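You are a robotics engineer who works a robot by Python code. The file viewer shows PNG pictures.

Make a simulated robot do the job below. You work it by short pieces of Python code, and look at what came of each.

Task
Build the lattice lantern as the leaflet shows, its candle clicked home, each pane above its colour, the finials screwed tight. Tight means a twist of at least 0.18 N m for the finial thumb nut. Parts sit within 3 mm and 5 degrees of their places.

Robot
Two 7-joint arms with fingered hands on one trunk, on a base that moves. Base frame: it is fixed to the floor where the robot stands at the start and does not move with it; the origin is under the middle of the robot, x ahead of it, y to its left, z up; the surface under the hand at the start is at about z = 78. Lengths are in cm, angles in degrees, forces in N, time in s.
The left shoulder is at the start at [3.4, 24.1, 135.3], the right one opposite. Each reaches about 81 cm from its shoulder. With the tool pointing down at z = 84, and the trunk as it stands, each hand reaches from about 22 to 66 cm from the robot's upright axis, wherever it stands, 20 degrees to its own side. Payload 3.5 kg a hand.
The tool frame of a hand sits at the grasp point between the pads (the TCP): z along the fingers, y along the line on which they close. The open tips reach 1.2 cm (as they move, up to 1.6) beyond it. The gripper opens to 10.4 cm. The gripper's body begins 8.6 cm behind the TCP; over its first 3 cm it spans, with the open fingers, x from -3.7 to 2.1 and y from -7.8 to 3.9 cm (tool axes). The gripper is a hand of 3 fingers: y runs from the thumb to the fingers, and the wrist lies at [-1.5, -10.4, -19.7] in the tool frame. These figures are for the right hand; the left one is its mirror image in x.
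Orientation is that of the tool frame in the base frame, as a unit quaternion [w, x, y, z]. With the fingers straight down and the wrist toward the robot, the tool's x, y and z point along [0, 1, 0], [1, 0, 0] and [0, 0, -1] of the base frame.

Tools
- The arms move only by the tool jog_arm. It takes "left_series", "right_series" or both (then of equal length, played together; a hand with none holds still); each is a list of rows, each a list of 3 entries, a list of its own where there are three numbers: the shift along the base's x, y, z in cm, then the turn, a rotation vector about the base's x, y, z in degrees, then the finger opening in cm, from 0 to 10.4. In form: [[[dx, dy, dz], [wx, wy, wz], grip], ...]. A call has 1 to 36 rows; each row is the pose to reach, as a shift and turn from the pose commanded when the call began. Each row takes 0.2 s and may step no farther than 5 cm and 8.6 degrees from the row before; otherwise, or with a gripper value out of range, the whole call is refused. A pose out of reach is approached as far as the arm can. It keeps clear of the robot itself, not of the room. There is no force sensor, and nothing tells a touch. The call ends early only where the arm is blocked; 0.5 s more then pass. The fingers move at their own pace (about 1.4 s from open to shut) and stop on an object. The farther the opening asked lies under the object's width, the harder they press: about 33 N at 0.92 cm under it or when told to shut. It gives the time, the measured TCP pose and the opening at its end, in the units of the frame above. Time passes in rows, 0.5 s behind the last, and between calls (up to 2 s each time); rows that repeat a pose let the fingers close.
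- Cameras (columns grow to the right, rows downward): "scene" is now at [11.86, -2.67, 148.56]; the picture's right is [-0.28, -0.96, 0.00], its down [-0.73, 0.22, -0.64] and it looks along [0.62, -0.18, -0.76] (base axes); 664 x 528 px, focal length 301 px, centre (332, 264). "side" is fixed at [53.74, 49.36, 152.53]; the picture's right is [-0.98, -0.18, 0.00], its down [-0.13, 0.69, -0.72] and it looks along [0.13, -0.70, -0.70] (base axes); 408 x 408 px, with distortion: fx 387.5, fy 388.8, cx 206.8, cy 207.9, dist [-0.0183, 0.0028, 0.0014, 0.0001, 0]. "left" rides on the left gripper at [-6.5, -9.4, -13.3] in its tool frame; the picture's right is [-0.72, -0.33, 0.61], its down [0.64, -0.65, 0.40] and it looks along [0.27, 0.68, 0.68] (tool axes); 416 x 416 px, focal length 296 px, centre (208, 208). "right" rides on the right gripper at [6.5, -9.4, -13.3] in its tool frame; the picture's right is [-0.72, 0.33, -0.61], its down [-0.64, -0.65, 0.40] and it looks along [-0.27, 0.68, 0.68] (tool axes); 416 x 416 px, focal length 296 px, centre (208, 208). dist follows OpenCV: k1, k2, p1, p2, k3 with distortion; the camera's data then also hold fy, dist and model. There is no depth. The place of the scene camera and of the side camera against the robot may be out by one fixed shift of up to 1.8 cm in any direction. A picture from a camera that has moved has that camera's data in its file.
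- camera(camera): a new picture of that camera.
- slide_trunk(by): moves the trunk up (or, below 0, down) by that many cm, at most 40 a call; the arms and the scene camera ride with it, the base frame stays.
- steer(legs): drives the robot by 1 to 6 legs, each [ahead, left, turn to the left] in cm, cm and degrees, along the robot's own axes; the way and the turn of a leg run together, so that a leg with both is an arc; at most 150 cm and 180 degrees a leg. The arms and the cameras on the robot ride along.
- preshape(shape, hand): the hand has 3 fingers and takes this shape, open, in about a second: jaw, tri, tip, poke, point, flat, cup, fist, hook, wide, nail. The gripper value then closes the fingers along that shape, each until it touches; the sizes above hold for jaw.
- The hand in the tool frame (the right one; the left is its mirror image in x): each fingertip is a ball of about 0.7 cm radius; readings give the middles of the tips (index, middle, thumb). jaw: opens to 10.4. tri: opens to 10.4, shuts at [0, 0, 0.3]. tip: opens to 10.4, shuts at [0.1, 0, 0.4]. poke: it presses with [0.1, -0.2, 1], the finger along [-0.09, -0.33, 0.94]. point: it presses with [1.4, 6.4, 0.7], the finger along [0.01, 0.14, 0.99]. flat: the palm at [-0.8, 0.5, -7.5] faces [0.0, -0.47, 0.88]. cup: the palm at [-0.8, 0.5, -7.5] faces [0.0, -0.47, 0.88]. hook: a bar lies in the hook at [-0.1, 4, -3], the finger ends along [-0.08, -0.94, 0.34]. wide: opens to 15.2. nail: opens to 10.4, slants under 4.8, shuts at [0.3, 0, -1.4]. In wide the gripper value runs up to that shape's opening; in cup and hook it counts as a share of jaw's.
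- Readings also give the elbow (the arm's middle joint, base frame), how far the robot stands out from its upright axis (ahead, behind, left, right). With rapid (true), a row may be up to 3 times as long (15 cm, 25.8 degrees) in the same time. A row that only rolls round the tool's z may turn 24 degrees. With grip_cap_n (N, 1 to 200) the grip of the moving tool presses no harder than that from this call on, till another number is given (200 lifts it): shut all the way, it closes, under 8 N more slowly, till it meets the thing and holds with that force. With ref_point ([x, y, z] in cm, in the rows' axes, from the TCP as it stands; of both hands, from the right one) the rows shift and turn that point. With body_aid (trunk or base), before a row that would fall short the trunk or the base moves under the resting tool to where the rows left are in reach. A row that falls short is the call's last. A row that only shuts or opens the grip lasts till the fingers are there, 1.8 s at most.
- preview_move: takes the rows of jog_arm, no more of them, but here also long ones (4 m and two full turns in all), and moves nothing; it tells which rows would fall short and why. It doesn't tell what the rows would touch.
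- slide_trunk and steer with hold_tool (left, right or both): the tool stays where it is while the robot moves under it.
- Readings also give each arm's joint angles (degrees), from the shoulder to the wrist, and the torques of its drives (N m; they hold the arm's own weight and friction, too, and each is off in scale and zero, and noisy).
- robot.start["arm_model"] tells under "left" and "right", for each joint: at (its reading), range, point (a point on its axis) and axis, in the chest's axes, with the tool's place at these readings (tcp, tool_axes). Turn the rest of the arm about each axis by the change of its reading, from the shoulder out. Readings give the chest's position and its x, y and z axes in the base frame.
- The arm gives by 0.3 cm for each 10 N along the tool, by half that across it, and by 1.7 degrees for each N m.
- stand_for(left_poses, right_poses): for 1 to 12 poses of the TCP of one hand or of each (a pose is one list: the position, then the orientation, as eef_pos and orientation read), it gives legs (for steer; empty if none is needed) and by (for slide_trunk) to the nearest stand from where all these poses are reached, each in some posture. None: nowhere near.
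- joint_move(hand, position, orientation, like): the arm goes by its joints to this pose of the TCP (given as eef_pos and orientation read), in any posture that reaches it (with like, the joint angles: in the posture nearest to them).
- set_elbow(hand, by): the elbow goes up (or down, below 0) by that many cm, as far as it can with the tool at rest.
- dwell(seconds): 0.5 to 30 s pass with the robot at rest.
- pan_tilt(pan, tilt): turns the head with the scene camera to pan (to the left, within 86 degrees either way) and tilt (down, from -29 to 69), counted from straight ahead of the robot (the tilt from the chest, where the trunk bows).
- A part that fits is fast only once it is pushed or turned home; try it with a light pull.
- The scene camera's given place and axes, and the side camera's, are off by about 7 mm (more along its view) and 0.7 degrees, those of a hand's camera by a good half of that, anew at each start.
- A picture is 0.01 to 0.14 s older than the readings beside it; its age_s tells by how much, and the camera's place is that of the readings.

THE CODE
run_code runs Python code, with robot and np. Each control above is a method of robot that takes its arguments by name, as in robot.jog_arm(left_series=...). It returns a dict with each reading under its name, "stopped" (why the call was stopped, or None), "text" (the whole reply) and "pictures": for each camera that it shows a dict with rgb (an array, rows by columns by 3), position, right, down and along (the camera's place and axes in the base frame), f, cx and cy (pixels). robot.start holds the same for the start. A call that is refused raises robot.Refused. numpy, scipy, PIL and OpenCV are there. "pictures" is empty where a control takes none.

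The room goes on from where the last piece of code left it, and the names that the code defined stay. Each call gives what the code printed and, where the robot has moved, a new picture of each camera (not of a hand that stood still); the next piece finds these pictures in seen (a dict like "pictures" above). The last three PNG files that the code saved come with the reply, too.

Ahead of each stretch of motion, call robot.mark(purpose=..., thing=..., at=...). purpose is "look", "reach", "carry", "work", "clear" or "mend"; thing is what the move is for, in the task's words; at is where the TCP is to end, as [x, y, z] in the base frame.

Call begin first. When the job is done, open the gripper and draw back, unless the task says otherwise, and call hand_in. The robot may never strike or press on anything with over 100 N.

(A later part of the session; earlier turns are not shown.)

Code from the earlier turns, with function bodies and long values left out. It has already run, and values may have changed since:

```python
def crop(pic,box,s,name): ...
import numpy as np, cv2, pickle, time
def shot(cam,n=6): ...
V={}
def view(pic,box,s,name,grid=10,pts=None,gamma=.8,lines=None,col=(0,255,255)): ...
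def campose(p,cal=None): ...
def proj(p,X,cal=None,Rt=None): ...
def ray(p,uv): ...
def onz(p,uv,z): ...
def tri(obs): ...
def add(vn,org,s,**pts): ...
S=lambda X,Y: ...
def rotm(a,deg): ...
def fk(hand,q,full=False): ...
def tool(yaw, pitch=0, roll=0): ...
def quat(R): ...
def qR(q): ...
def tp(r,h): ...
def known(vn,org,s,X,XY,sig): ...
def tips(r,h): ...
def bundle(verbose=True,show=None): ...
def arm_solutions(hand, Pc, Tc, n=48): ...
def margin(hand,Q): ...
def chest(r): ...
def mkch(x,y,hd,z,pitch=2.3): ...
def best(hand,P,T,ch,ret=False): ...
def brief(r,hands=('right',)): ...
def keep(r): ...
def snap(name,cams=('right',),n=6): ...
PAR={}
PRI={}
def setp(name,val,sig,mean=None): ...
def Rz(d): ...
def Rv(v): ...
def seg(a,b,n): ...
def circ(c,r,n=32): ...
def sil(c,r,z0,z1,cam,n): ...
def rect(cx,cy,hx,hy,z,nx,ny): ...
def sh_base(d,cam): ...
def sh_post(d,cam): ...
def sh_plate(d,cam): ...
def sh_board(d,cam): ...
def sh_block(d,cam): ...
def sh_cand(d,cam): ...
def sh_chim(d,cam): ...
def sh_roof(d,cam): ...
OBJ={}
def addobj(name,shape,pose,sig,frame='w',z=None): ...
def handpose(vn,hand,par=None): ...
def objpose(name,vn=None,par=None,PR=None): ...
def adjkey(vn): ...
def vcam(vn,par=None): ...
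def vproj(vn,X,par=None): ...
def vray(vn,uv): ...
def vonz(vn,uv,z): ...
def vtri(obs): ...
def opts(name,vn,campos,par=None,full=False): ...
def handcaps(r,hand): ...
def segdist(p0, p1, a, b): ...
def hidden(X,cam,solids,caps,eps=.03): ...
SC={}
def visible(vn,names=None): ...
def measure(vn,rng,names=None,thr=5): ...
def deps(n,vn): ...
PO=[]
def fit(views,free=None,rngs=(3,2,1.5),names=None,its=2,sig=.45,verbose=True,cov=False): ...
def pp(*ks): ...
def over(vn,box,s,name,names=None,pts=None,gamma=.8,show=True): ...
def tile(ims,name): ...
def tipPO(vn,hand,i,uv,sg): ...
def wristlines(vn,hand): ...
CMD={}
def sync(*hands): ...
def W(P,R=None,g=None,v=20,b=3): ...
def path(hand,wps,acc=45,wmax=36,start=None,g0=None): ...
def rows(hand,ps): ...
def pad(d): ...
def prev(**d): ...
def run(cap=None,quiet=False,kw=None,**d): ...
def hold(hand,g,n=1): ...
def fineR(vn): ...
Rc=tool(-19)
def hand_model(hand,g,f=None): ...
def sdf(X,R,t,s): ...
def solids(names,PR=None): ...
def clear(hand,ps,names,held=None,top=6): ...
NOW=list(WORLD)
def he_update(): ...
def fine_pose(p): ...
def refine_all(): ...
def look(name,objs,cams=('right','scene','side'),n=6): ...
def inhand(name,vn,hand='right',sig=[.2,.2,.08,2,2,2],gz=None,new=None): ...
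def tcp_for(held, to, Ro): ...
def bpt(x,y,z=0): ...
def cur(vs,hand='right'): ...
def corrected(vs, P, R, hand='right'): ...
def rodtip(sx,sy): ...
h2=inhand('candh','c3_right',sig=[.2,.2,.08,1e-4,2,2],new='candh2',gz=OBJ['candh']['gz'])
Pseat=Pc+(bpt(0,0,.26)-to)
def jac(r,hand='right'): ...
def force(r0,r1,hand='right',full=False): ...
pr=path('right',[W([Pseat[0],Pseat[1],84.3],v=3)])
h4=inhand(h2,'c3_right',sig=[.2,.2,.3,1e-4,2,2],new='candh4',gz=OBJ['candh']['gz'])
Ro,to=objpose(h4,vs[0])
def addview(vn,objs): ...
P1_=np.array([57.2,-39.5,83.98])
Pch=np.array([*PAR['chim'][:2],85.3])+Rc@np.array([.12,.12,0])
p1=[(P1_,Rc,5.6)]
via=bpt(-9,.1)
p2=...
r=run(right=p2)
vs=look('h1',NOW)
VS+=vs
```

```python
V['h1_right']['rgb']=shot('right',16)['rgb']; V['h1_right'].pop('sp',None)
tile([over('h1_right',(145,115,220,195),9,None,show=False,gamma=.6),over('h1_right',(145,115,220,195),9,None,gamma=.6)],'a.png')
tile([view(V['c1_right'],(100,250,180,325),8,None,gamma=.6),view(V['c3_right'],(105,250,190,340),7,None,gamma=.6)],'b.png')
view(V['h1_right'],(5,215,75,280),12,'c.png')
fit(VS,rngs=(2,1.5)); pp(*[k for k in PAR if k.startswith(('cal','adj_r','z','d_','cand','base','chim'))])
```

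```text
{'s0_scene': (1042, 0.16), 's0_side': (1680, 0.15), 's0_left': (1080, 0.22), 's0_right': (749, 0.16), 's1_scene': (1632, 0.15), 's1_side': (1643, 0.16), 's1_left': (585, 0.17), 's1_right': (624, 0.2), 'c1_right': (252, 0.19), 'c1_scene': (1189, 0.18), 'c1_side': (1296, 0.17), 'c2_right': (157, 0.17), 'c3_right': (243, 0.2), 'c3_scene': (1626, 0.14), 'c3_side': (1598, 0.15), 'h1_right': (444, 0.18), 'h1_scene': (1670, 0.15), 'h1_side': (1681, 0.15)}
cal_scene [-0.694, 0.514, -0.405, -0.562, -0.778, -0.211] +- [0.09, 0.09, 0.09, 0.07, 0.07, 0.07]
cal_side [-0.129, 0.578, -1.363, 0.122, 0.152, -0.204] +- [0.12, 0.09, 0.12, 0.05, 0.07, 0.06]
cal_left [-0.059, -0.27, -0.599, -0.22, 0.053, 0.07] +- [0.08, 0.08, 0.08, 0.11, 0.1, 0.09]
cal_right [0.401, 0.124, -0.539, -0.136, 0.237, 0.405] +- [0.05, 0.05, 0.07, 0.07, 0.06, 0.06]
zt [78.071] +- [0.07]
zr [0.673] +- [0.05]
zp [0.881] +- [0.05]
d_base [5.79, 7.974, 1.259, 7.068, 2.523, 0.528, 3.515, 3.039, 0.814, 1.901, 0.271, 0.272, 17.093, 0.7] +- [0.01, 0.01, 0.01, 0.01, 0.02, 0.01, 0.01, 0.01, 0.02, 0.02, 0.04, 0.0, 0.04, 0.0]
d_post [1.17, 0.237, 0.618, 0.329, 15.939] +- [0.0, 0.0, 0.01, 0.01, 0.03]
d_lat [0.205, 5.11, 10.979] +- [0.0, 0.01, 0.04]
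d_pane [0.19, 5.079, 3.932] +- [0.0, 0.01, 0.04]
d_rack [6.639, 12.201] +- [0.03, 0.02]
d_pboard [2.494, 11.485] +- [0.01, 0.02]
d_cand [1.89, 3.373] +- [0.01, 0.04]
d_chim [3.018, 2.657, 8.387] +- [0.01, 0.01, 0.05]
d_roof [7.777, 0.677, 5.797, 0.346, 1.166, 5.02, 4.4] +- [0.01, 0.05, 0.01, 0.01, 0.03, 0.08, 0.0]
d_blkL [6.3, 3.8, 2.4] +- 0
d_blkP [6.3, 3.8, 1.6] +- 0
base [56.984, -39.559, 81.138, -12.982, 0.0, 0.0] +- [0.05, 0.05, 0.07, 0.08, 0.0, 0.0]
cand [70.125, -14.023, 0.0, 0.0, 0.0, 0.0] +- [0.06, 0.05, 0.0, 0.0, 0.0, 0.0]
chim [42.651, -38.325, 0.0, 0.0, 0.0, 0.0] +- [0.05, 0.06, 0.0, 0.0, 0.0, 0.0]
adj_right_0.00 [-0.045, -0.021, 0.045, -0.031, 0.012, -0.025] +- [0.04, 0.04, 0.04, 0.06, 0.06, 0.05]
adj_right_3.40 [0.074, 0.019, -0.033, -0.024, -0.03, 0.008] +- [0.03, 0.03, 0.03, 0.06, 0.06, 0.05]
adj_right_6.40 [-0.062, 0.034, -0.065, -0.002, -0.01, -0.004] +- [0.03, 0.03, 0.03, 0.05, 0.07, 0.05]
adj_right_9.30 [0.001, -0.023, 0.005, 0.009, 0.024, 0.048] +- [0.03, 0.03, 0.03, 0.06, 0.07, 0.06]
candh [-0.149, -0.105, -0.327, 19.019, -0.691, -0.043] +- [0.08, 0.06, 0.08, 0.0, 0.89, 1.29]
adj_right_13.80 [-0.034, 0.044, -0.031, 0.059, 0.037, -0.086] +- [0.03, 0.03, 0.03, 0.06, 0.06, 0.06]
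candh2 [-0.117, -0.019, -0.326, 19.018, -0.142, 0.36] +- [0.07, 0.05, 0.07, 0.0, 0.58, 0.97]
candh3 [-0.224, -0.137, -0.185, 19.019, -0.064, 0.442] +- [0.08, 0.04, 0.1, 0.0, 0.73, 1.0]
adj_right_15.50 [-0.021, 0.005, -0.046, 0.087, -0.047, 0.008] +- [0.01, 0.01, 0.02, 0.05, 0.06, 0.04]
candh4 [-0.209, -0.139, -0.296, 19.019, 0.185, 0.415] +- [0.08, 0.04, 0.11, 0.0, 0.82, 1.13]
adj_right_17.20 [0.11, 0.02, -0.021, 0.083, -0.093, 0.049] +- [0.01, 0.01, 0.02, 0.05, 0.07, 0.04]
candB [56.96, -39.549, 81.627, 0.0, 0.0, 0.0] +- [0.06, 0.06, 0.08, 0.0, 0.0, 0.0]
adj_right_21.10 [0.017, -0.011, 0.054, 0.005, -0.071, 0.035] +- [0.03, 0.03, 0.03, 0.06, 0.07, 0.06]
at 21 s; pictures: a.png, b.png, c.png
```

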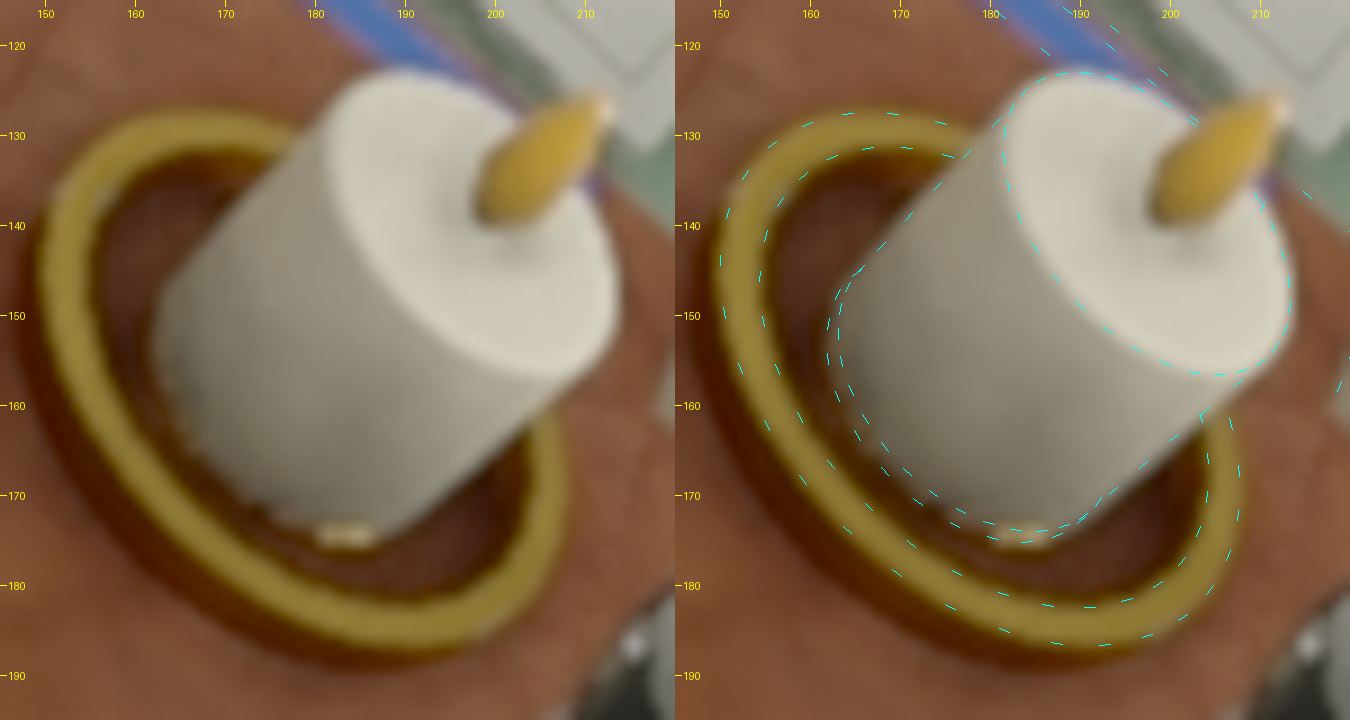

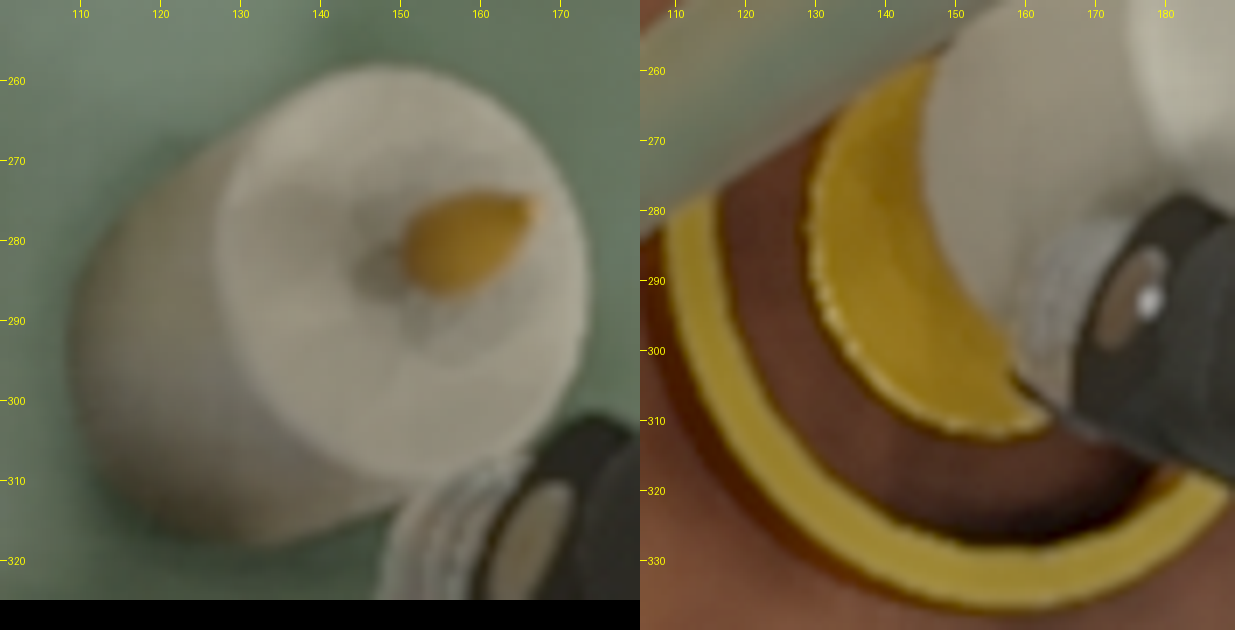

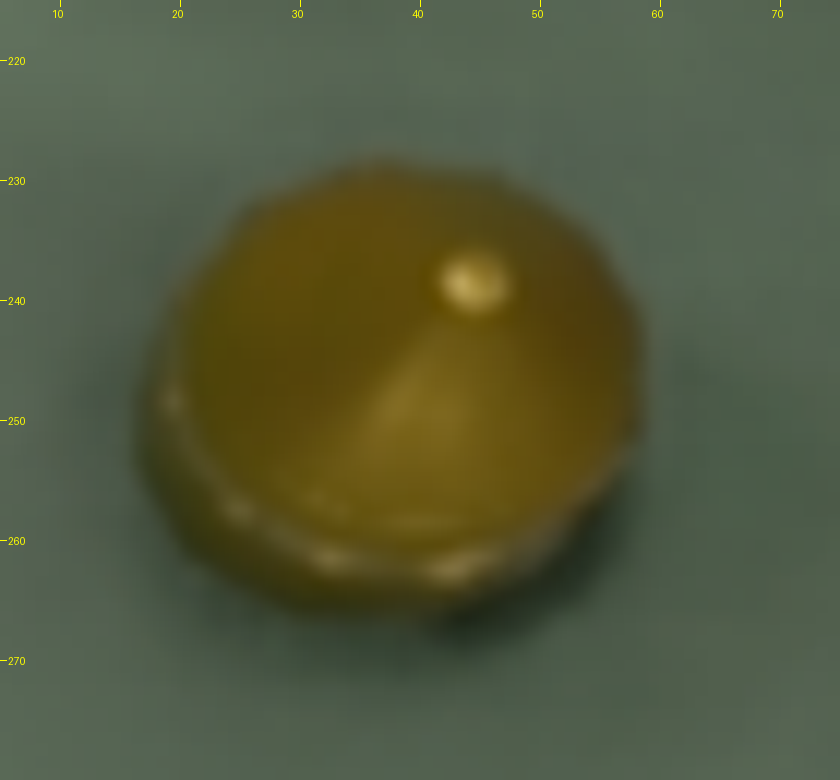

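```python
Pch=np.array([*PAR['chim'][:2],85.3])+Rc@np.array([.12,.12,0])
pr=path('right',[W(Pch,g=7.6,v=7)])
r=run(right=pr+[(Pch,Rc,0)],cap=14)
h=inhand('chim','h1_right',sig=[.3,.3,.08,1e-4,2,2])
snap('h2',('right','scene','side')); refine_all(); vs=['h2_right','h2_scene','h2_side']; NOW.remove('chim')
for vn in vs: addview(vn,NOW)
fit(vs,free=lambda k:k.startswith('adj'),rngs=(3,2))
h=inhand('chim','h2_right',sig=[.3,.3,.08,1e-4,2,2])
for vn in vs: SC[vn]=NOW+[h]
fit(vs,free=lambda k:k.startswith('adj') or k==h,rngs=(5,3,1.5)); pp(h,adjkey(vs[0])); print(cur(vs)[0]-CMD['right'][0])
over(vs[0],(60,150,280,370),5,'a.png')
```

```text
t=24.7 stopped=None 
 right P=[ 42.85 -38.22  85.24] yaw=-19.12 zaxis=[0.005, 0.003, -1.0] w=5.08 tips=[[0.66, 3.38, 0.34], [-1.09, 3.29, 0.46], [-0.09, -3.27, 0.29]]
  q=[-38.1, 24.5, 37.4, 120.8, 32.5, -56.0, 14.4] tau=[-1.85, 6.29, 3.91, 4.81, -0.17, 0.62, -0.2] elbow=[4.95, -31.15, 106.04]
 robot=[11.0, 8.26, 8.3] chest=[13.94, 8.75, 127.41]
  err right [ 0.05  0.03 -0.06] [ 0.2  -0.28 -0.12]
{'h2_right': (322, 0.48), 'h2_scene': (1596, 0.15), 'h2_side': (1586, 0.15)}
{'h2_right': (378, 0.17), 'h2_scene': (1663, 0.15), 'h2_side': (1662, 0.15)}
chimh [0.133, -0.124, -0.327, 18.959, -0.427, -0.043] +- [0.05, 0.02, 0.05, 0.0, 0.31, 0.35]
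adj_right_24.70 [-0.046, 0.164, -0.095, 0.042, 0.024, 0.096] +- [0.02, 0.02, 0.02, 0.05, 0.07, 0.05]
[ 0.07 -0.04 -0.09]
at 25 s; pictures: scene, right, side, a.png
```

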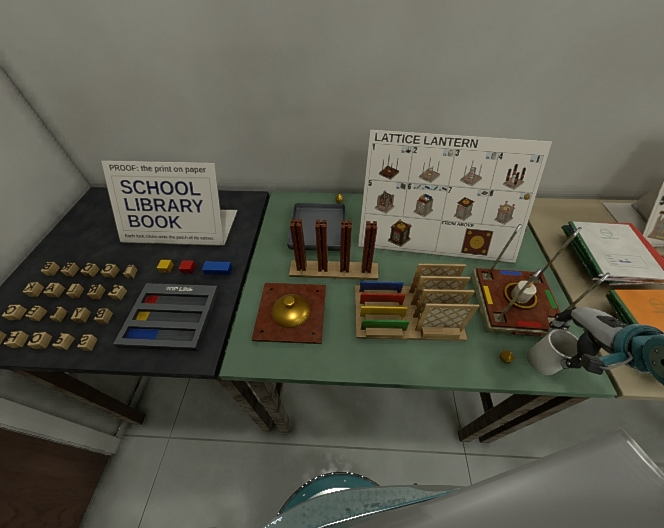

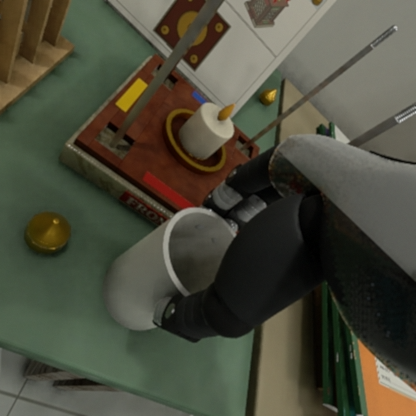

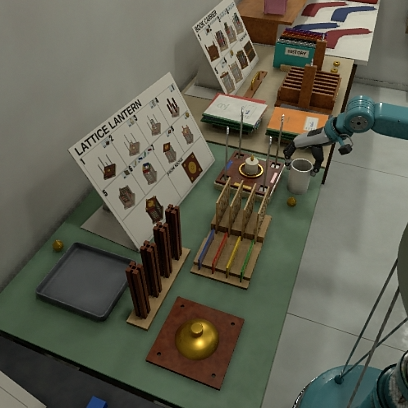

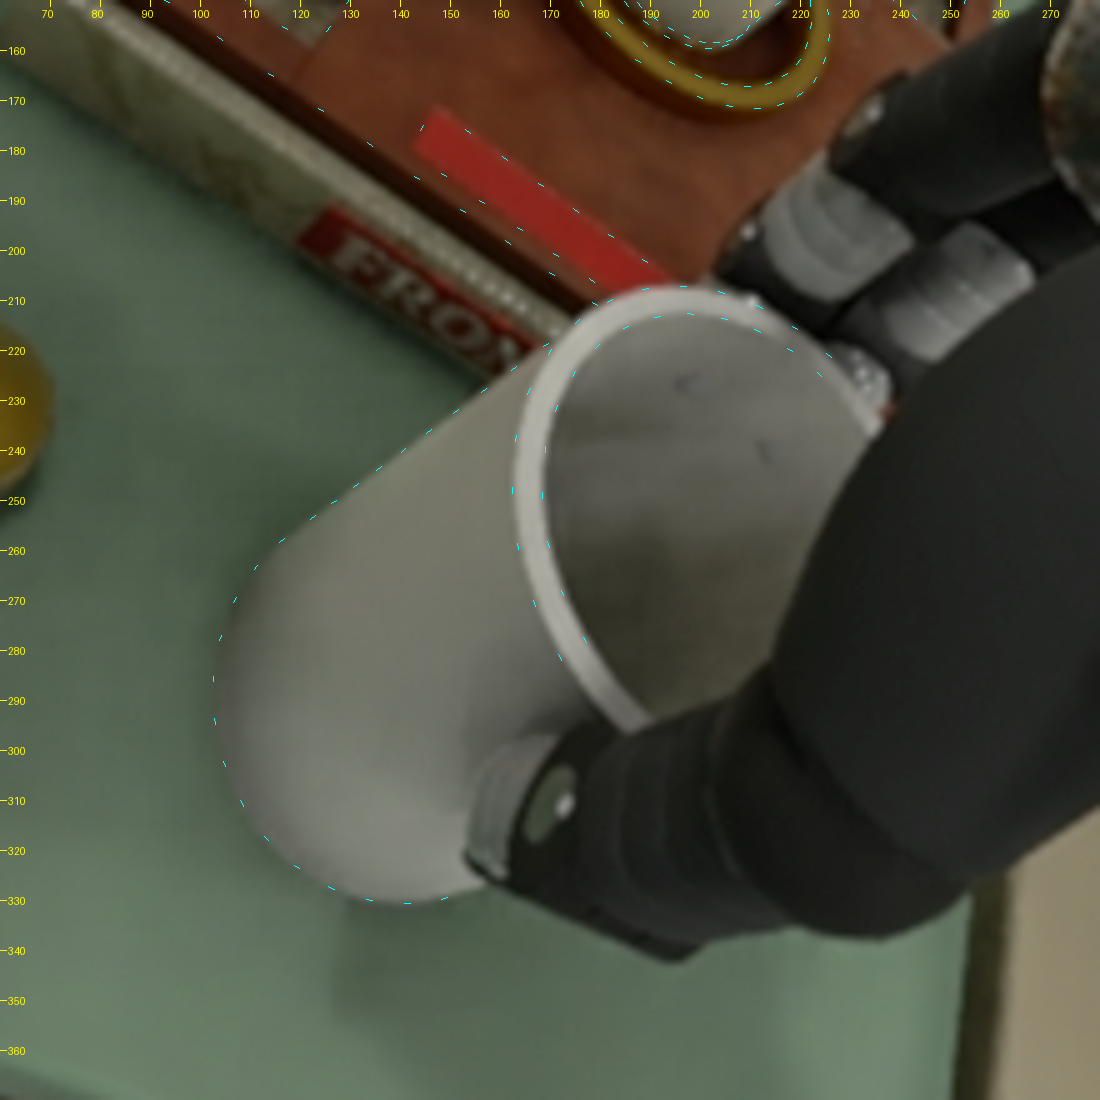

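```python
def addview(vn,objs):
    SC[vn]=list(objs); k=adjkey(vn)
    if k and k not in PAR:
        setp(k,np.zeros(6),[.07]*3+[.09]*3)
        p=V[vn]
        if p['cam'] in('left','right'):
            d=(np.array(p['r'][p['cam']+'_eef_pos'])-p['fine'][p['cam']][0])/2; setp(k,np.r_[d,0,0,0],[.055]*3+[.09]*3)
Rl,tl=objpose(h,PR=(np.zeros(3),Rc)); Pt=bpt(0,0,0)-tl; print(Pt)
P0=CMD['right'][0]; via=bpt(-9,.1); via[2]=96.2
pr=path('right',[W([P0[0],P0[1],95],b=4,v=16),W(via,b=2,v=18),W([Pt[0],Pt[1],96.6],b=1.2,v=14),W(Pt+[0,0,1.5],v=8)])
clear('right',pr,[n for n in NOW],held=h)
robot.mark(purpose='carry',thing='chimney',at=Pt.round(1).tolist())
r=run(right=pr)
h2=inhand(h,'h2_right',sig=[.2,.2,.06,1e-4,2,2],new='chimh2',gz=OBJ[h]['gz'])
vs=look('h3',NOW+[h2])
fit(vs,free=lambda k:k.startswith('adj') or k==h2,rngs=(4,2.5,1.5)); pp(h2,adjkey(vs[0])); print(cur(vs)[0]-CMD['right'][0])
Ro,to=objpose(h2,vs[0]); print(to,to-bpt(0,0),Ro[:,2])
over(vs[0],(60,150,280,370),5,'a.png')
```

```text
[ 56.89 -39.35  88.23]
clear: [('table*', (0.54, 'held', 1)), ('candB*', (1.1, 'held', 12)), ('base*', (1.83, 'held', 13)), ('candB', (1.87, 'thumb', 13)), ('base', (2.69, 'fing', 5)), ('table', (6.53, 'fing', 1))]
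t=27.7 stopped=None 
 right P=[ 56.83 -39.46  89.56] yaw=-19.12 zaxis=[0.003, 0.002, -1.0] w=5.03 tips=[[0.66, 3.38, 0.34], [-1.09, 3.29, 0.46], [0.02, -3.44, 0.28]]
  q=[-14.3, 46.5, 22.1, 105.6, 34.2, -63.8, 26.6] tau=[3.95, 9.77, 4.95, 4.45, -0.28, 0.67, -0.15] elbow=[18.58, -37.56, 107.1]
 robot=[11.0, 8.26, 8.3] chest=[13.94, 8.75, 127.41]
  err right [-0.06 -0.11 -0.17] [ 0.13 -0.19 -0.12]
fine right [ 56.76 -39.44  89.74] -cmd [-0.14 -0.09  0.01] [ 0.16 -0.28  0.12]
{'h3_right': (267, 0.27), 'h3_scene': (1538, 0.15), 'h3_side': (1523, 0.15)}
chimh2 [0.082, -0.111, -0.341, 18.959, 0.814, -0.254] +- [0.03, 0.02, 0.04, 0.0, 0.28, 0.29]
adj_right_27.70 [0.062, 0.051, -0.095, 0.06, -0.019, 0.038] +- [0.01, 0.01, 0.02, 0.05, 0.05, 0.04]
[-0.08 -0.04 -0.08]
[ 56.93 -39.4   82.54] [-0.06  0.16  1.4 ] [-0.01 -0.02  1.  ]
at 28 s; pictures: scene, right, side, a.png
```

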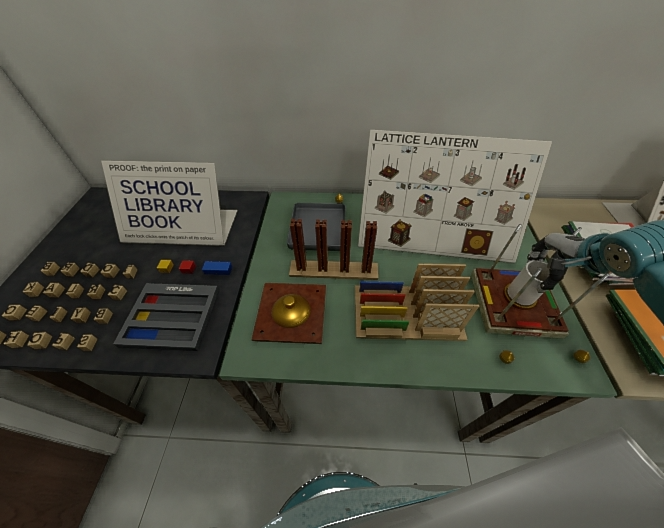

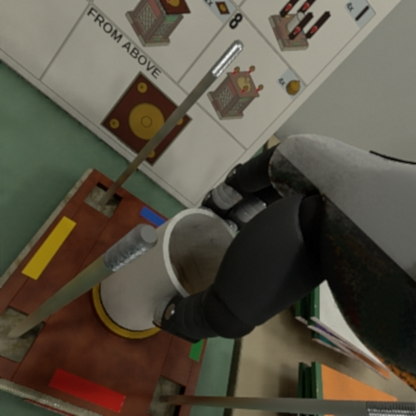

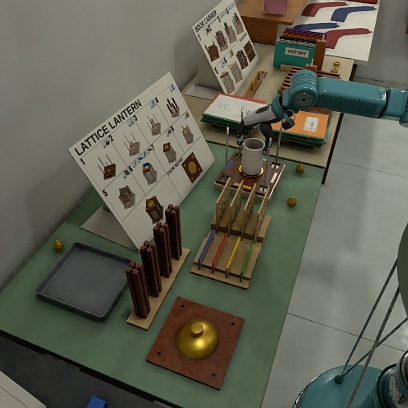

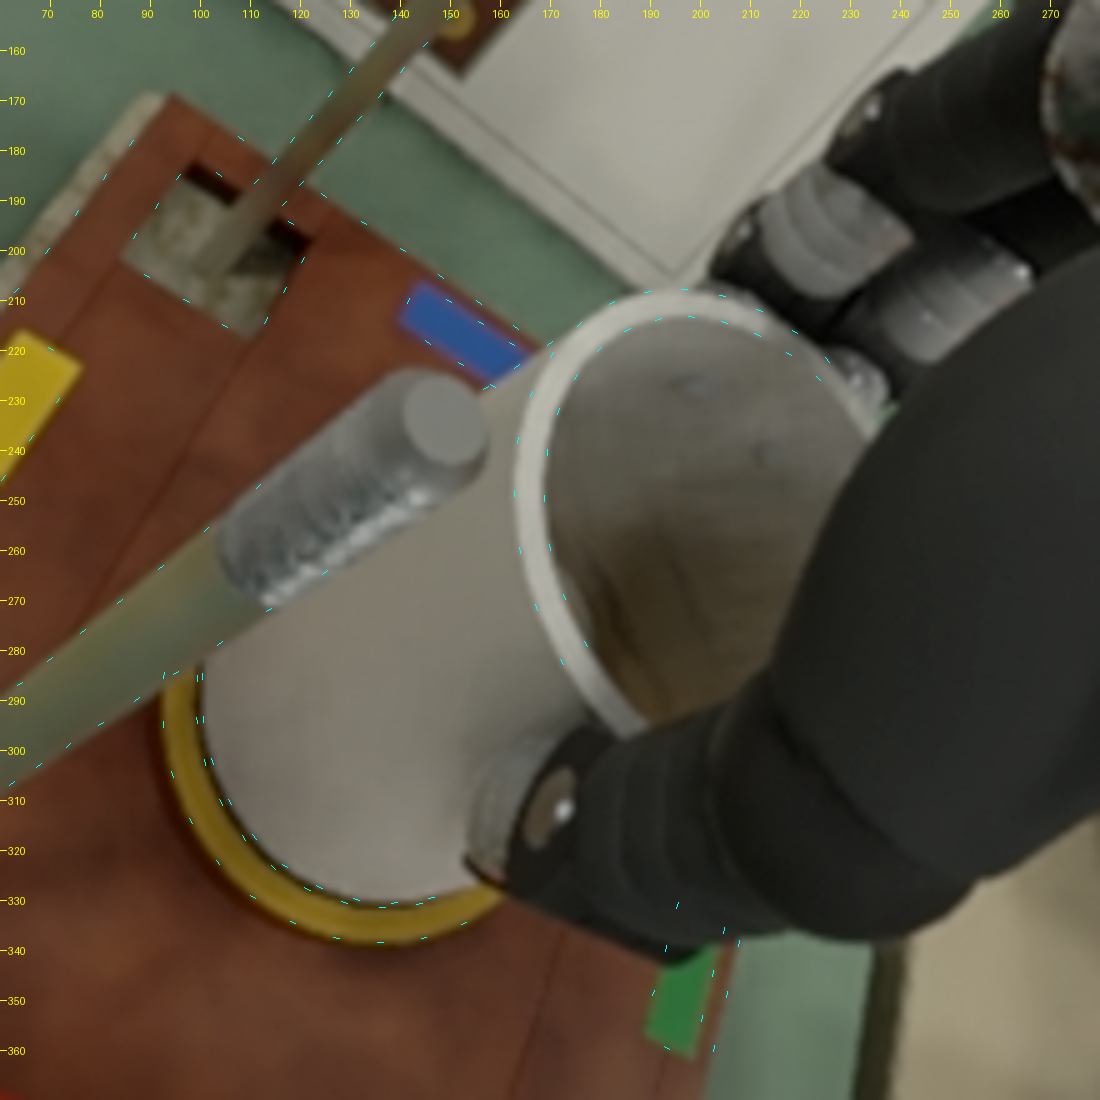

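```python
PO.append(('h3_right','base',rodtip(-1,1),np.array([149,235.]),.7))
fit(vs,free=lambda k:k.startswith('adj') or k==h2,rngs=(1.5,1.2)); pp(h2,adjkey(vs[0]))
Ro,to=objpose(h2,vs[0]); print(to-bpt(0,0),Ro[:,2])
def upright(Ro):
    return Rz(np.degrees(np.arctan2(Ro[1,0],Ro[0,0])))
Pt,Rt=corrected(vs,*tcp_for(h2,bpt(0,0,0),upright(Ro))); print(Pt,Pt-CMD['right'][0])
pr=path('right',[W(Pt+[0,0,1.15],Rt,v=2,b=.1),W(Pt-[0,0,.12],Rt,v=2)])
r=run(right=pr)
h3=inhand(h2,'h3_right',sig=[.2,.2,.15,1e-4,2,2],new='chimh3',gz=OBJ[h]['gz'])
vs=look('h4',NOW+[h3])
fit(vs,free=lambda k:k.startswith('adj') or k==h3,rngs=(4,2.5,1.5)); pp(h3,adjkey(vs[0])); print(cur(vs)[0]-CMD['right'][0])
Ro,to=objpose(h3,vs[0]); print(to,to-bpt(0,0),Ro[:,2]); print(force(V['h3_right']['r'],r))
over(vs[0],(60,150,280,370),5,'a.png')
```

```text
{'h3_right': (265, 0.26), 'h3_scene': (1537, 0.15), 'h3_side': (1520, 0.15)}
chimh2 [0.082, -0.112, -0.343, 18.959, 0.799, -0.237] +- [0.03, 0.02, 0.04, 0.0, 0.28, 0.29]
adj_right_27.70 [0.069, 0.056, -0.073, 0.068, 0.056, -0.034] +- [0.01, 0.01, 0.02, 0.04, 0.04, 0.04]
[-0.06  0.16  1.42] [-0.01 -0.02  1.  ]
[ 57.01 -39.38  88.31] [ 0.12 -0.04 -1.42]
t=28.8 stopped=None 
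 right P=[ 57.14 -39.35  88.51] yaw=-19.06 zaxis=[-0.0, -0.017, -1.0] w=5.02 tips=[[0.79, 3.2, 0.41], [-1.09, 3.22, 0.45], [-0.07, -3.28, 0.33]]
  q=[-13.4, 46.4, 19.2, 103.9, 31.8, -62.1, 27.6] tau=[2.74, 9.26, 3.78, 3.26, -0.2, 0.36, -0.12] elbow=[18.63, -37.77, 107.05]
 robot=[11.0, 8.26, 8.3] chest=[13.62, 8.74, 127.37]
  err right [0.13 0.03 0.32] [ 0.04 -0.46 -0.05]
fine right [ 56.97 -39.46  88.53] -cmd [-0.04 -0.07  0.34] [-0.01 -0.38  0.09]
{'h4_right': (257, 0.27), 'h4_scene': (1532, 0.15), 'h4_side': (1501, 0.16)}
chimh3 [0.091, -0.116, -0.328, 18.957, 0.945, -0.309] +- [0.04, 0.02, 0.06, 0.0, 0.31, 0.33]
adj_right_28.80 [0.065, 0.069, -0.133, 0.083, 0.021, -0.036] +- [0.01, 0.01, 0.02, 0.05, 0.05, 0.04]
[ 0.02 -0.    0.2 ]
[ 57.11 -39.53  81.3 ] [0.12 0.03 0.16] [-0.  0.  1.]
(array([ 0.55, -0.3 , -4.05]), array([-0.03,  0.49, -0.07, -0.16,  0.02, -0.01,  0.06]))
at 29 s; pictures: scene, right, side, a.png
```

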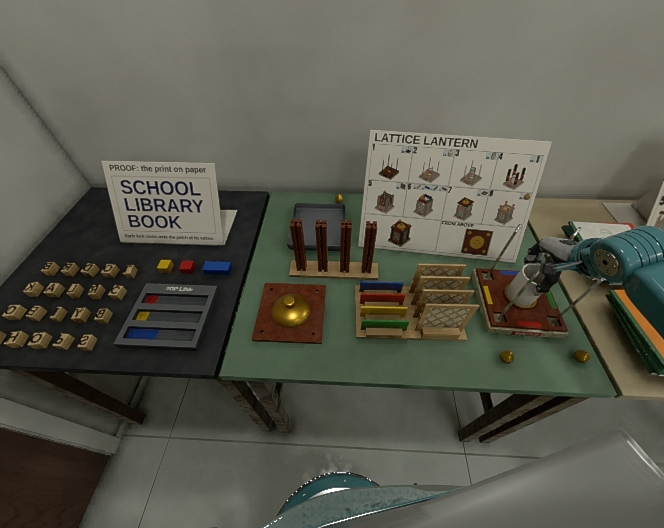

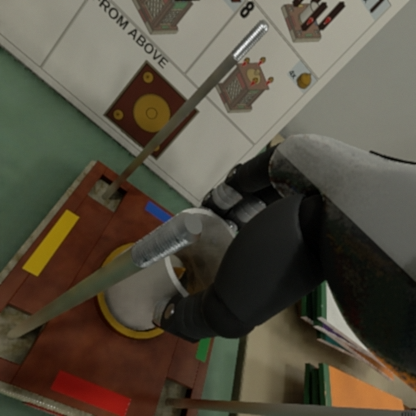

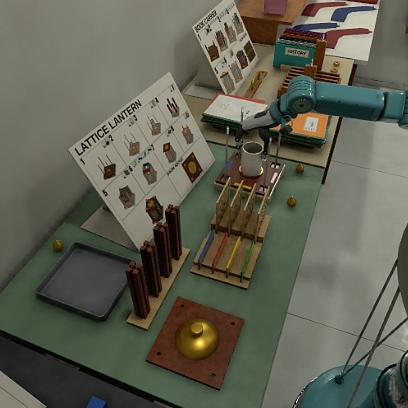

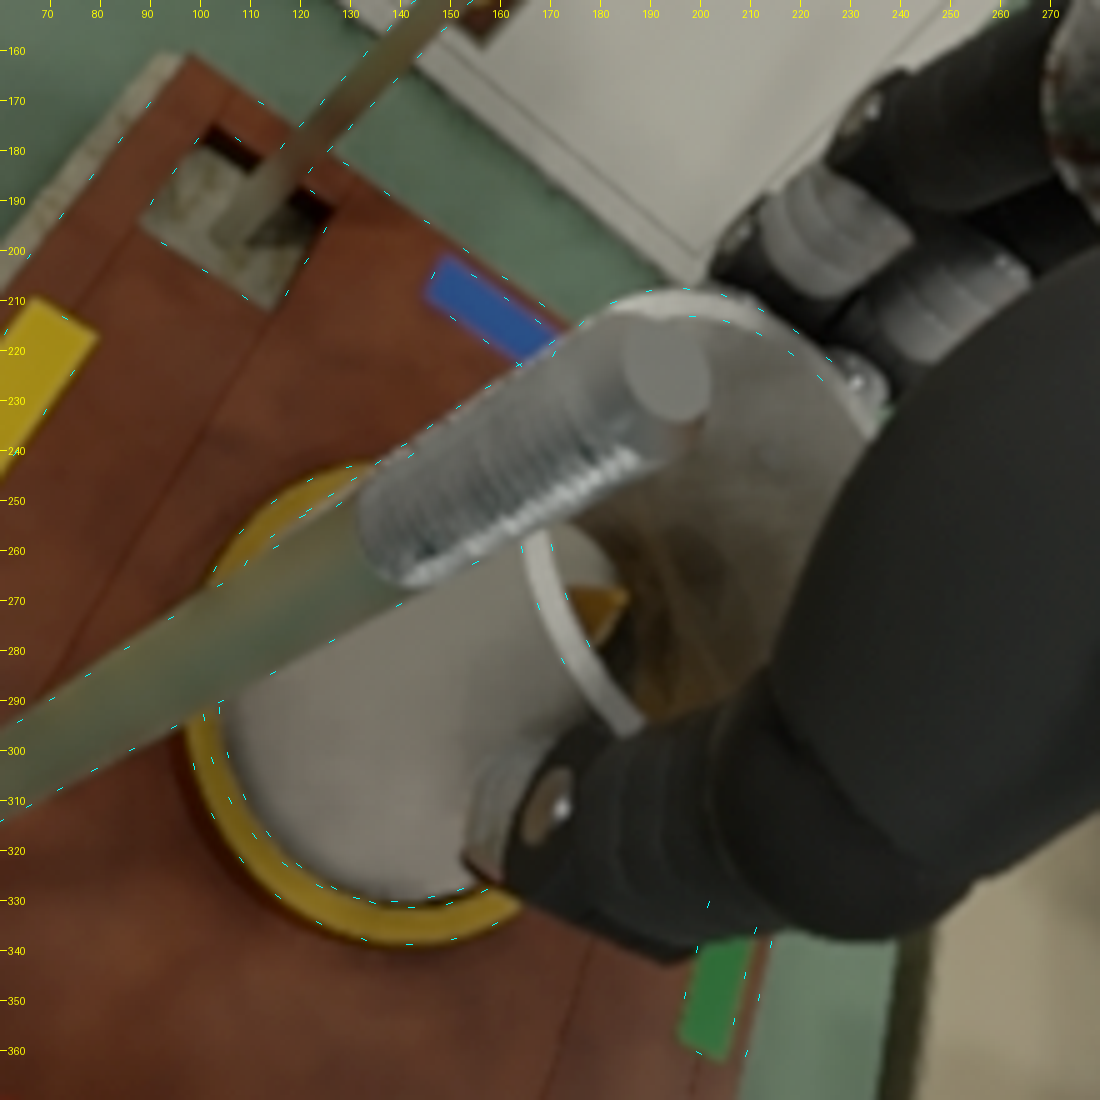

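```python
setp('zt',PAR['zt'],.04,mean=[77.97]); PRI['zr']=(np.array([.75]),np.array([.2])); PRI['zp']=(np.array([.9]),np.array([.2]))
VS+=['h2_right','h3_right']
fit(VS,rngs=(2,1.5),verbose=False); pp(*[k for k in PAR if k.startswith(('cal','z','d_','base','P'))])
addobj('chimB','chim',[*bpt(0,0,0),0,0,0],[.07,.07,.05,1e-4,1e-4,1e-4]); NOW.append('chimB'); NOW.remove('candB')
def post_grasp(n):
    R,t=objpose(n); Rg=tool(PAR['pboard'][3]); return t+[0,0,PAR['d_post'][4]-2.2]+Rg@np.array([.18,0,0]),Rg
Pg,Rg=post_grasp('P1'); print(Pg)
P0,R0=CMD['right']; P1_=P0+[0,0,.2]
p2=path('right',[W(P1_+[0,0,15],Rc,g=7.6,b=5,v=20),W([Pg[0],Pg[1],104],Rg,g=4.4,b=6,v=24),W(Pg+[0,0,4],Rg,g=4.4,v=16,b=1),W(Pg,v=8)],start=(P1_,R0),g0=7.6)
clear('right',p2,NOW); prev(right=p2)
```

```text
cal_scene [-0.679, 0.542, -0.439, -0.55, -0.787, -0.236] +- [0.08, 0.09, 0.08, 0.07, 0.07, 0.07]
cal_side [-0.054, 0.584, -1.367, 0.131, 0.119, -0.225] +- [0.11, 0.09, 0.12, 0.05, 0.06, 0.06]
cal_left [-0.052, -0.266, -0.634, -0.24, 0.044, 0.051] +- [0.08, 0.08, 0.07, 0.1, 0.1, 0.09]
cal_right [0.403, 0.13, -0.569, -0.113, 0.203, 0.368] +- [0.04, 0.05, 0.05, 0.06, 0.05, 0.06]
zt [78.0] +- [0.03]
zr [0.768] +- [0.04]
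zp [0.975] +- [0.04]
d_base [5.792, 7.978, 1.257, 7.067, 2.522, 0.525, 3.516, 3.043, 0.824, 1.902, 0.273, 0.276, 17.086, 0.7] +- [0.01, 0.01, 0.01, 0.01, 0.02, 0.01, 0.01, 0.01, 0.02, 0.02, 0.04, 0.0, 0.03, 0.0]
d_post [1.17, 0.237, 0.618, 0.329, 15.931] +- [0.0, 0.0, 0.01, 0.01, 0.03]
d_lat [0.206, 5.111, 10.965] +- [0.0, 0.01, 0.03]
d_pane [0.19, 5.08, 3.919] +- [0.0, 0.01, 0.04]
d_rack [6.64, 12.21] +- [0.03, 0.02]
d_pboard [2.493, 11.483] +- [0.01, 0.02]
d_cand [1.894, 3.43] +- [0.01, 0.04]
d_chim [3.014, 2.664, 8.441] +- [0.01, 0.01, 0.04]
d_roof [7.776, 0.765, 5.797, 0.346, 1.166, 5.099, 4.4] +- [0.01, 0.05, 0.01, 0.01, 0.03, 0.08, 0.0]
d_blkL [6.3, 3.8, 2.4] +- 0
d_blkP [6.3, 3.8, 1.6] +- 0
base [56.98, -39.577, 81.145, -12.939, 0.0, 0.0] +- [0.05, 0.05, 0.05, 0.07, 0.0, 0.0]
P1 [71.655, -6.482, 0.0, -10.509, -0.012, -0.134] +- [0.06, 0.05, 0.0, 0.3, 0.06, 0.08]
P2 [72.681, -0.977, 0.0, -10.58, 0.056, -0.103] +- [0.06, 0.05, 0.0, 0.35, 0.07, 0.09]
P3 [73.691, 4.52, 0.0, -9.925, 0.015, -0.035] +- [0.06, 0.06, 0.0, 0.45, 0.08, 0.1]
P4 [74.733, 10.0, 0.0, -10.43, -0.015, -0.06] +- [0.07, 0.06, 0.0, 0.49, 0.09, 0.1]
[71.69 -6.3  92.71]
clear: [('chimB', (0.57, 'thumb', 1)), ('P1', (0.89, 'thumb', 16)), ('base', (2.94, 'fing', 3)), ('P2', (3.27, 'thumb', 17)), ('P3', (8.35, 'thumb', 17)), ('table', (9.54, 'fing', 1))]
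17 rows: every row is in reach
right fingertips at the last pose, as now bent (base frame): [[74.9, -6.3, 92.3], [74.6, -8.0, 92.3], [68.4, -5.7, 92.4]]
at 29 s; pictures: scene, side
```

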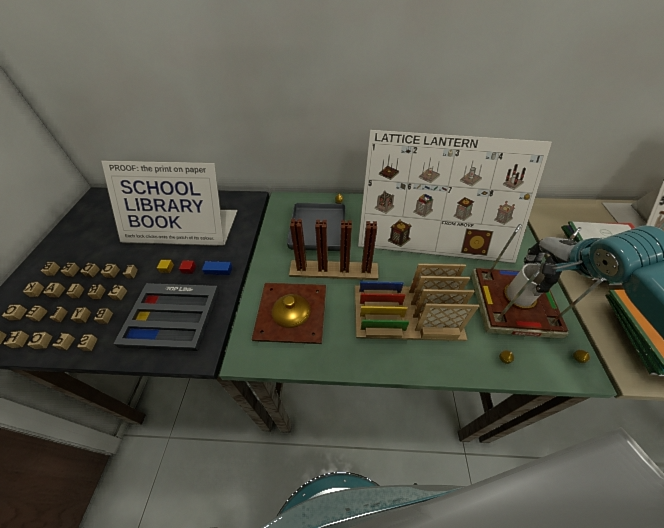

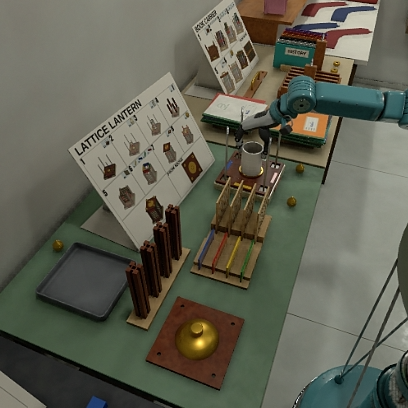

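```python
robot.mark(purpose='clear',thing='chimney',at=P1_.round(1).tolist())
r=run(right=[(P1_,R0,0),(P1_,R0,7.6)],quiet=True)
robot.mark(purpose='reach',thing='post',at=Pg.round(1).tolist())
r=run(right=p2+[(Pg,Rg,0)],cap=20)
def grabbed(n,tag,sig=[.3,.3,.05,3,2,2],rngs=(5,3,1.5),cams=('right','scene','side')):
    if n in NOW: NOW.remove(n)
    vs=look(tag,NOW,cams); h=inhand(n,vs[0],sig=sig)
    for vn in vs: SC[vn]=NOW+[h]
    fit(vs,free=lambda k:k.startswith('adj'),rngs=(4,2.5,1.5),names=NOW,verbose=False)
    h=inhand(n,vs[0],sig=sig)
    fit(vs,free=lambda k:k.startswith('adj') or k==h,rngs=rngs); pp(h,adjkey(vs[0])); print('true-cmd',cur(vs)[0]-CMD['right'][0])
    return h,vs
h,vs=grabbed('P1','p1a')
over(vs[0],(0,100,316,416),4,'a.png')
```

```text
t=35.5 stopped=None 
 right P=[71.69 -6.45 92.69] yaw=-10.39 zaxis=[0.0, 0.0, -1.0] w=1.75 tips=[[0.61, 1.26, 0.3], [-1.09, 1.34, 0.36], [-0.02, -1.49, 0.21]]
  q=[43.8, 26.1, -39.4, 89.2, 13.9, -82.6, 52.2] tau=[11.9, 2.22, 4.26, 4.63, -0.56, 0.48, -0.13] elbow=[39.95, -23.79, 107.34]
 robot=[11.0, 8.26, 8.3] chest=[13.9, 8.84, 127.4]
  err right [ 0.   -0.15 -0.02] [0.   0.   0.16]
fine right [71.81 -6.56 92.58] -cmd [ 0.12 -0.25 -0.12] [-0.11 -0.15  0.13]
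{'p1a_right': (326, 0.2), 'p1a_scene': (1135, 0.17), 'p1a_side': (1235, 0.18)}
P1h [-0.316, -0.013, -0.285, -1.822, -0.388, -1.053] +- [0.05, 0.03, 0.04, 0.64, 0.16, 0.24]
adj_right_35.50 [-0.15, 0.131, -0.026, 0.1, 0.016, 0.078] +- [0.01, 0.01, 0.02, 0.05, 0.06, 0.06]
true-cmd [-0.03 -0.12 -0.15]
at 35 s; pictures: scene, right, side, a.png
```

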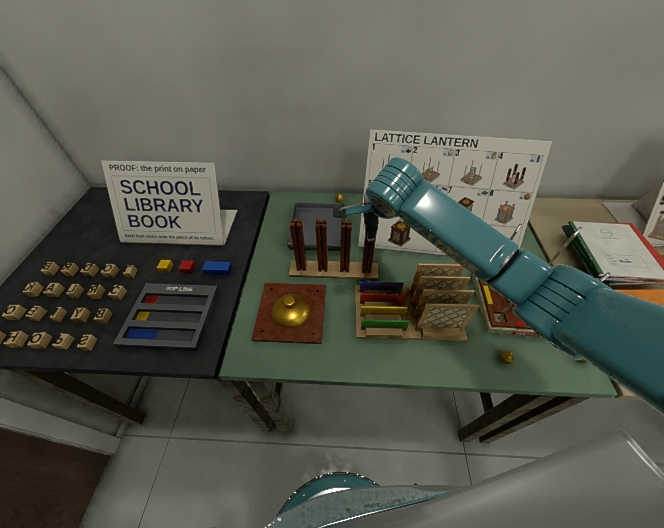

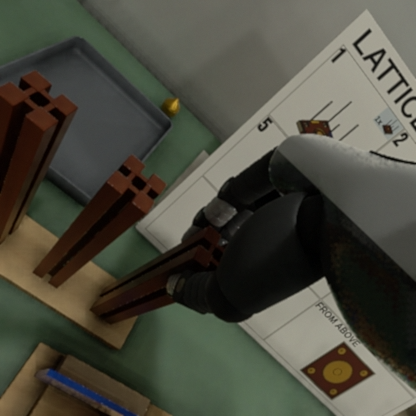

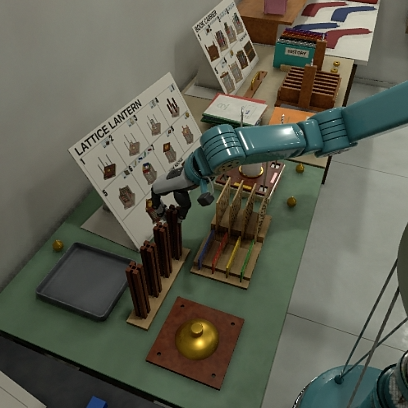

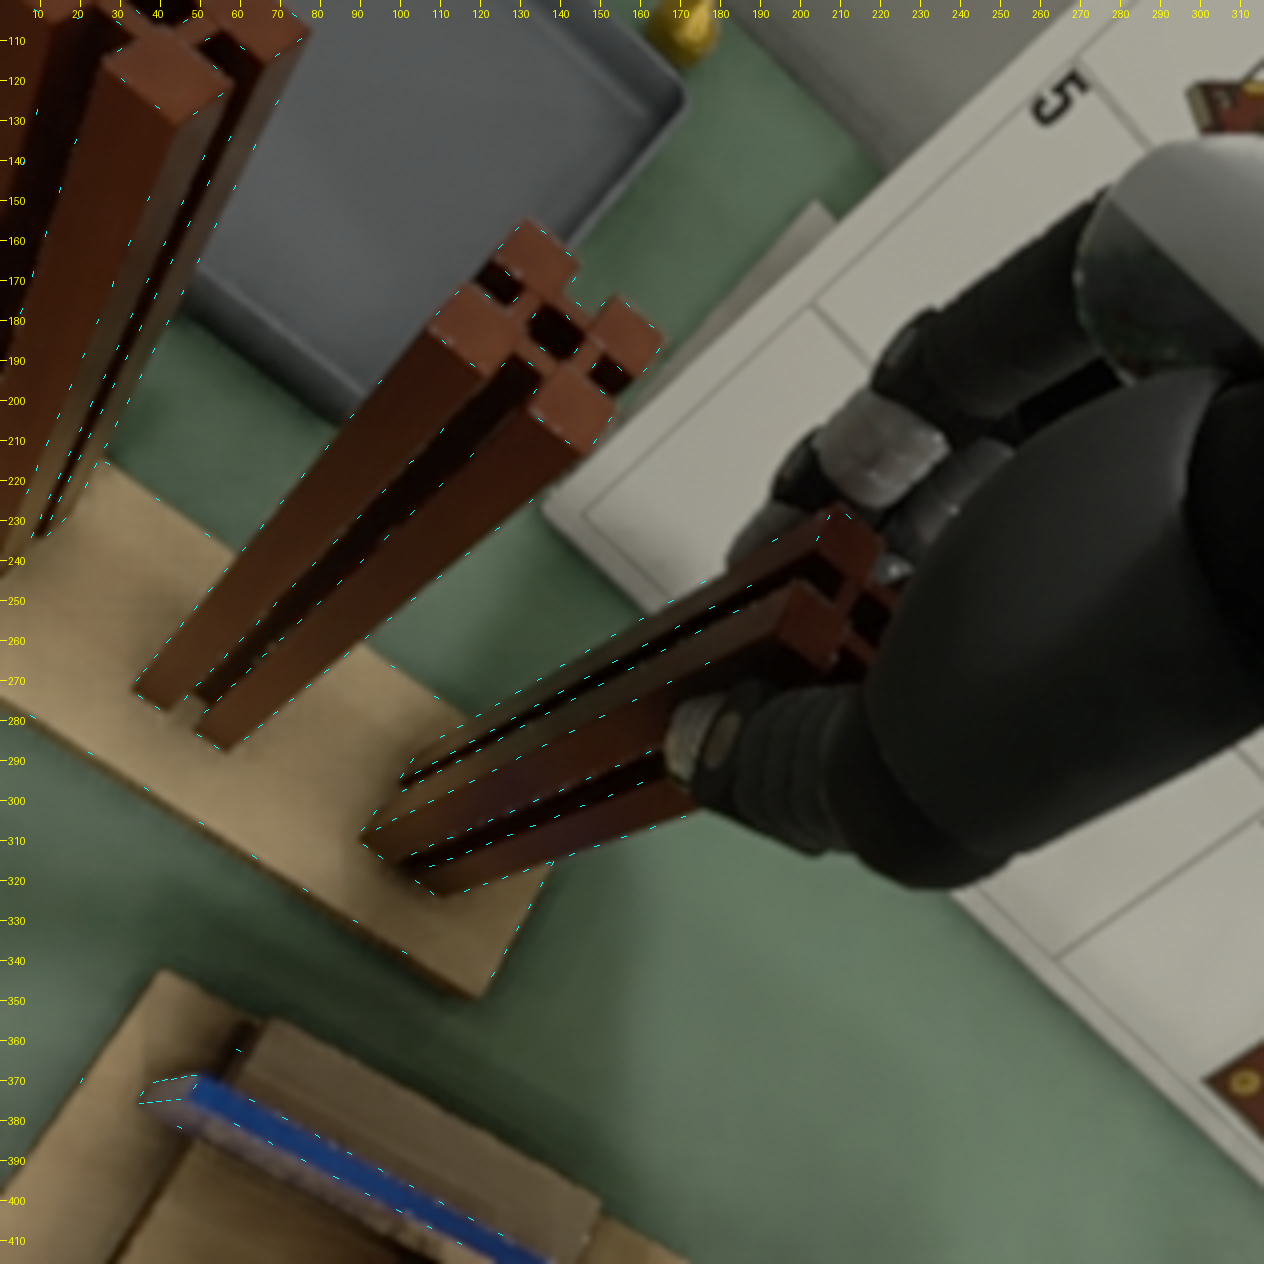

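```python
def rod(sx,sy,z=0): a=PAR['d_base'][0]; return bpt(sx*a,sy*a,z)
def Rb(k=0): return Rz(PAR['base'][3]+90*k)
def post_carry(h,sx,sy,go=True):
    rt=PAR['d_base'][12]; Pt,Rt=tcp_for(h,rod(sx,sy,rt+.7),Rb()); P0,R0=CMD['right']
    d=Pt-P0; d[2]=0
    pr=path('right',[W(P0+[0,0,4],v=10,b=1),W(P0+[0,0,17],b=7,v=22),W(Pt-d/np.linalg.norm(d)*16+[0,0,2.5],Rt,b=5,v=24),W(Pt+[0,0,2.5],Rt,b=2,v=20),W(Pt,v=8)])
    clear('right',pr,NOW,held=h)
    if not go: return prev(right=pr)
    robot.mark(purpose='carry',thing='post',at=(Pt-[0,0,rt+1.5]).round(1).tolist())
    return run(right=pr)
post_carry(h,1,-1,False)
```

```text
clear: [('pboard*', (0.73, 'held', 1)), ('base*', (1.22, 'held', 17)), ('table*', (1.45, 'held', 1)), ('P2', (2.78, 'fing', 1)), ('P2*', (3.04, 'held', 1)), ('rack*', (4.31, 'held', 1))]
17 rows: every row is in reach
right fingertips at the last pose, as now bent (base frame): [[63.0, -46.3, 112.1], [62.7, -48.0, 112.1], [60.1, -46.3, 112.3]]
at 35 s; pictures: scene, side
```

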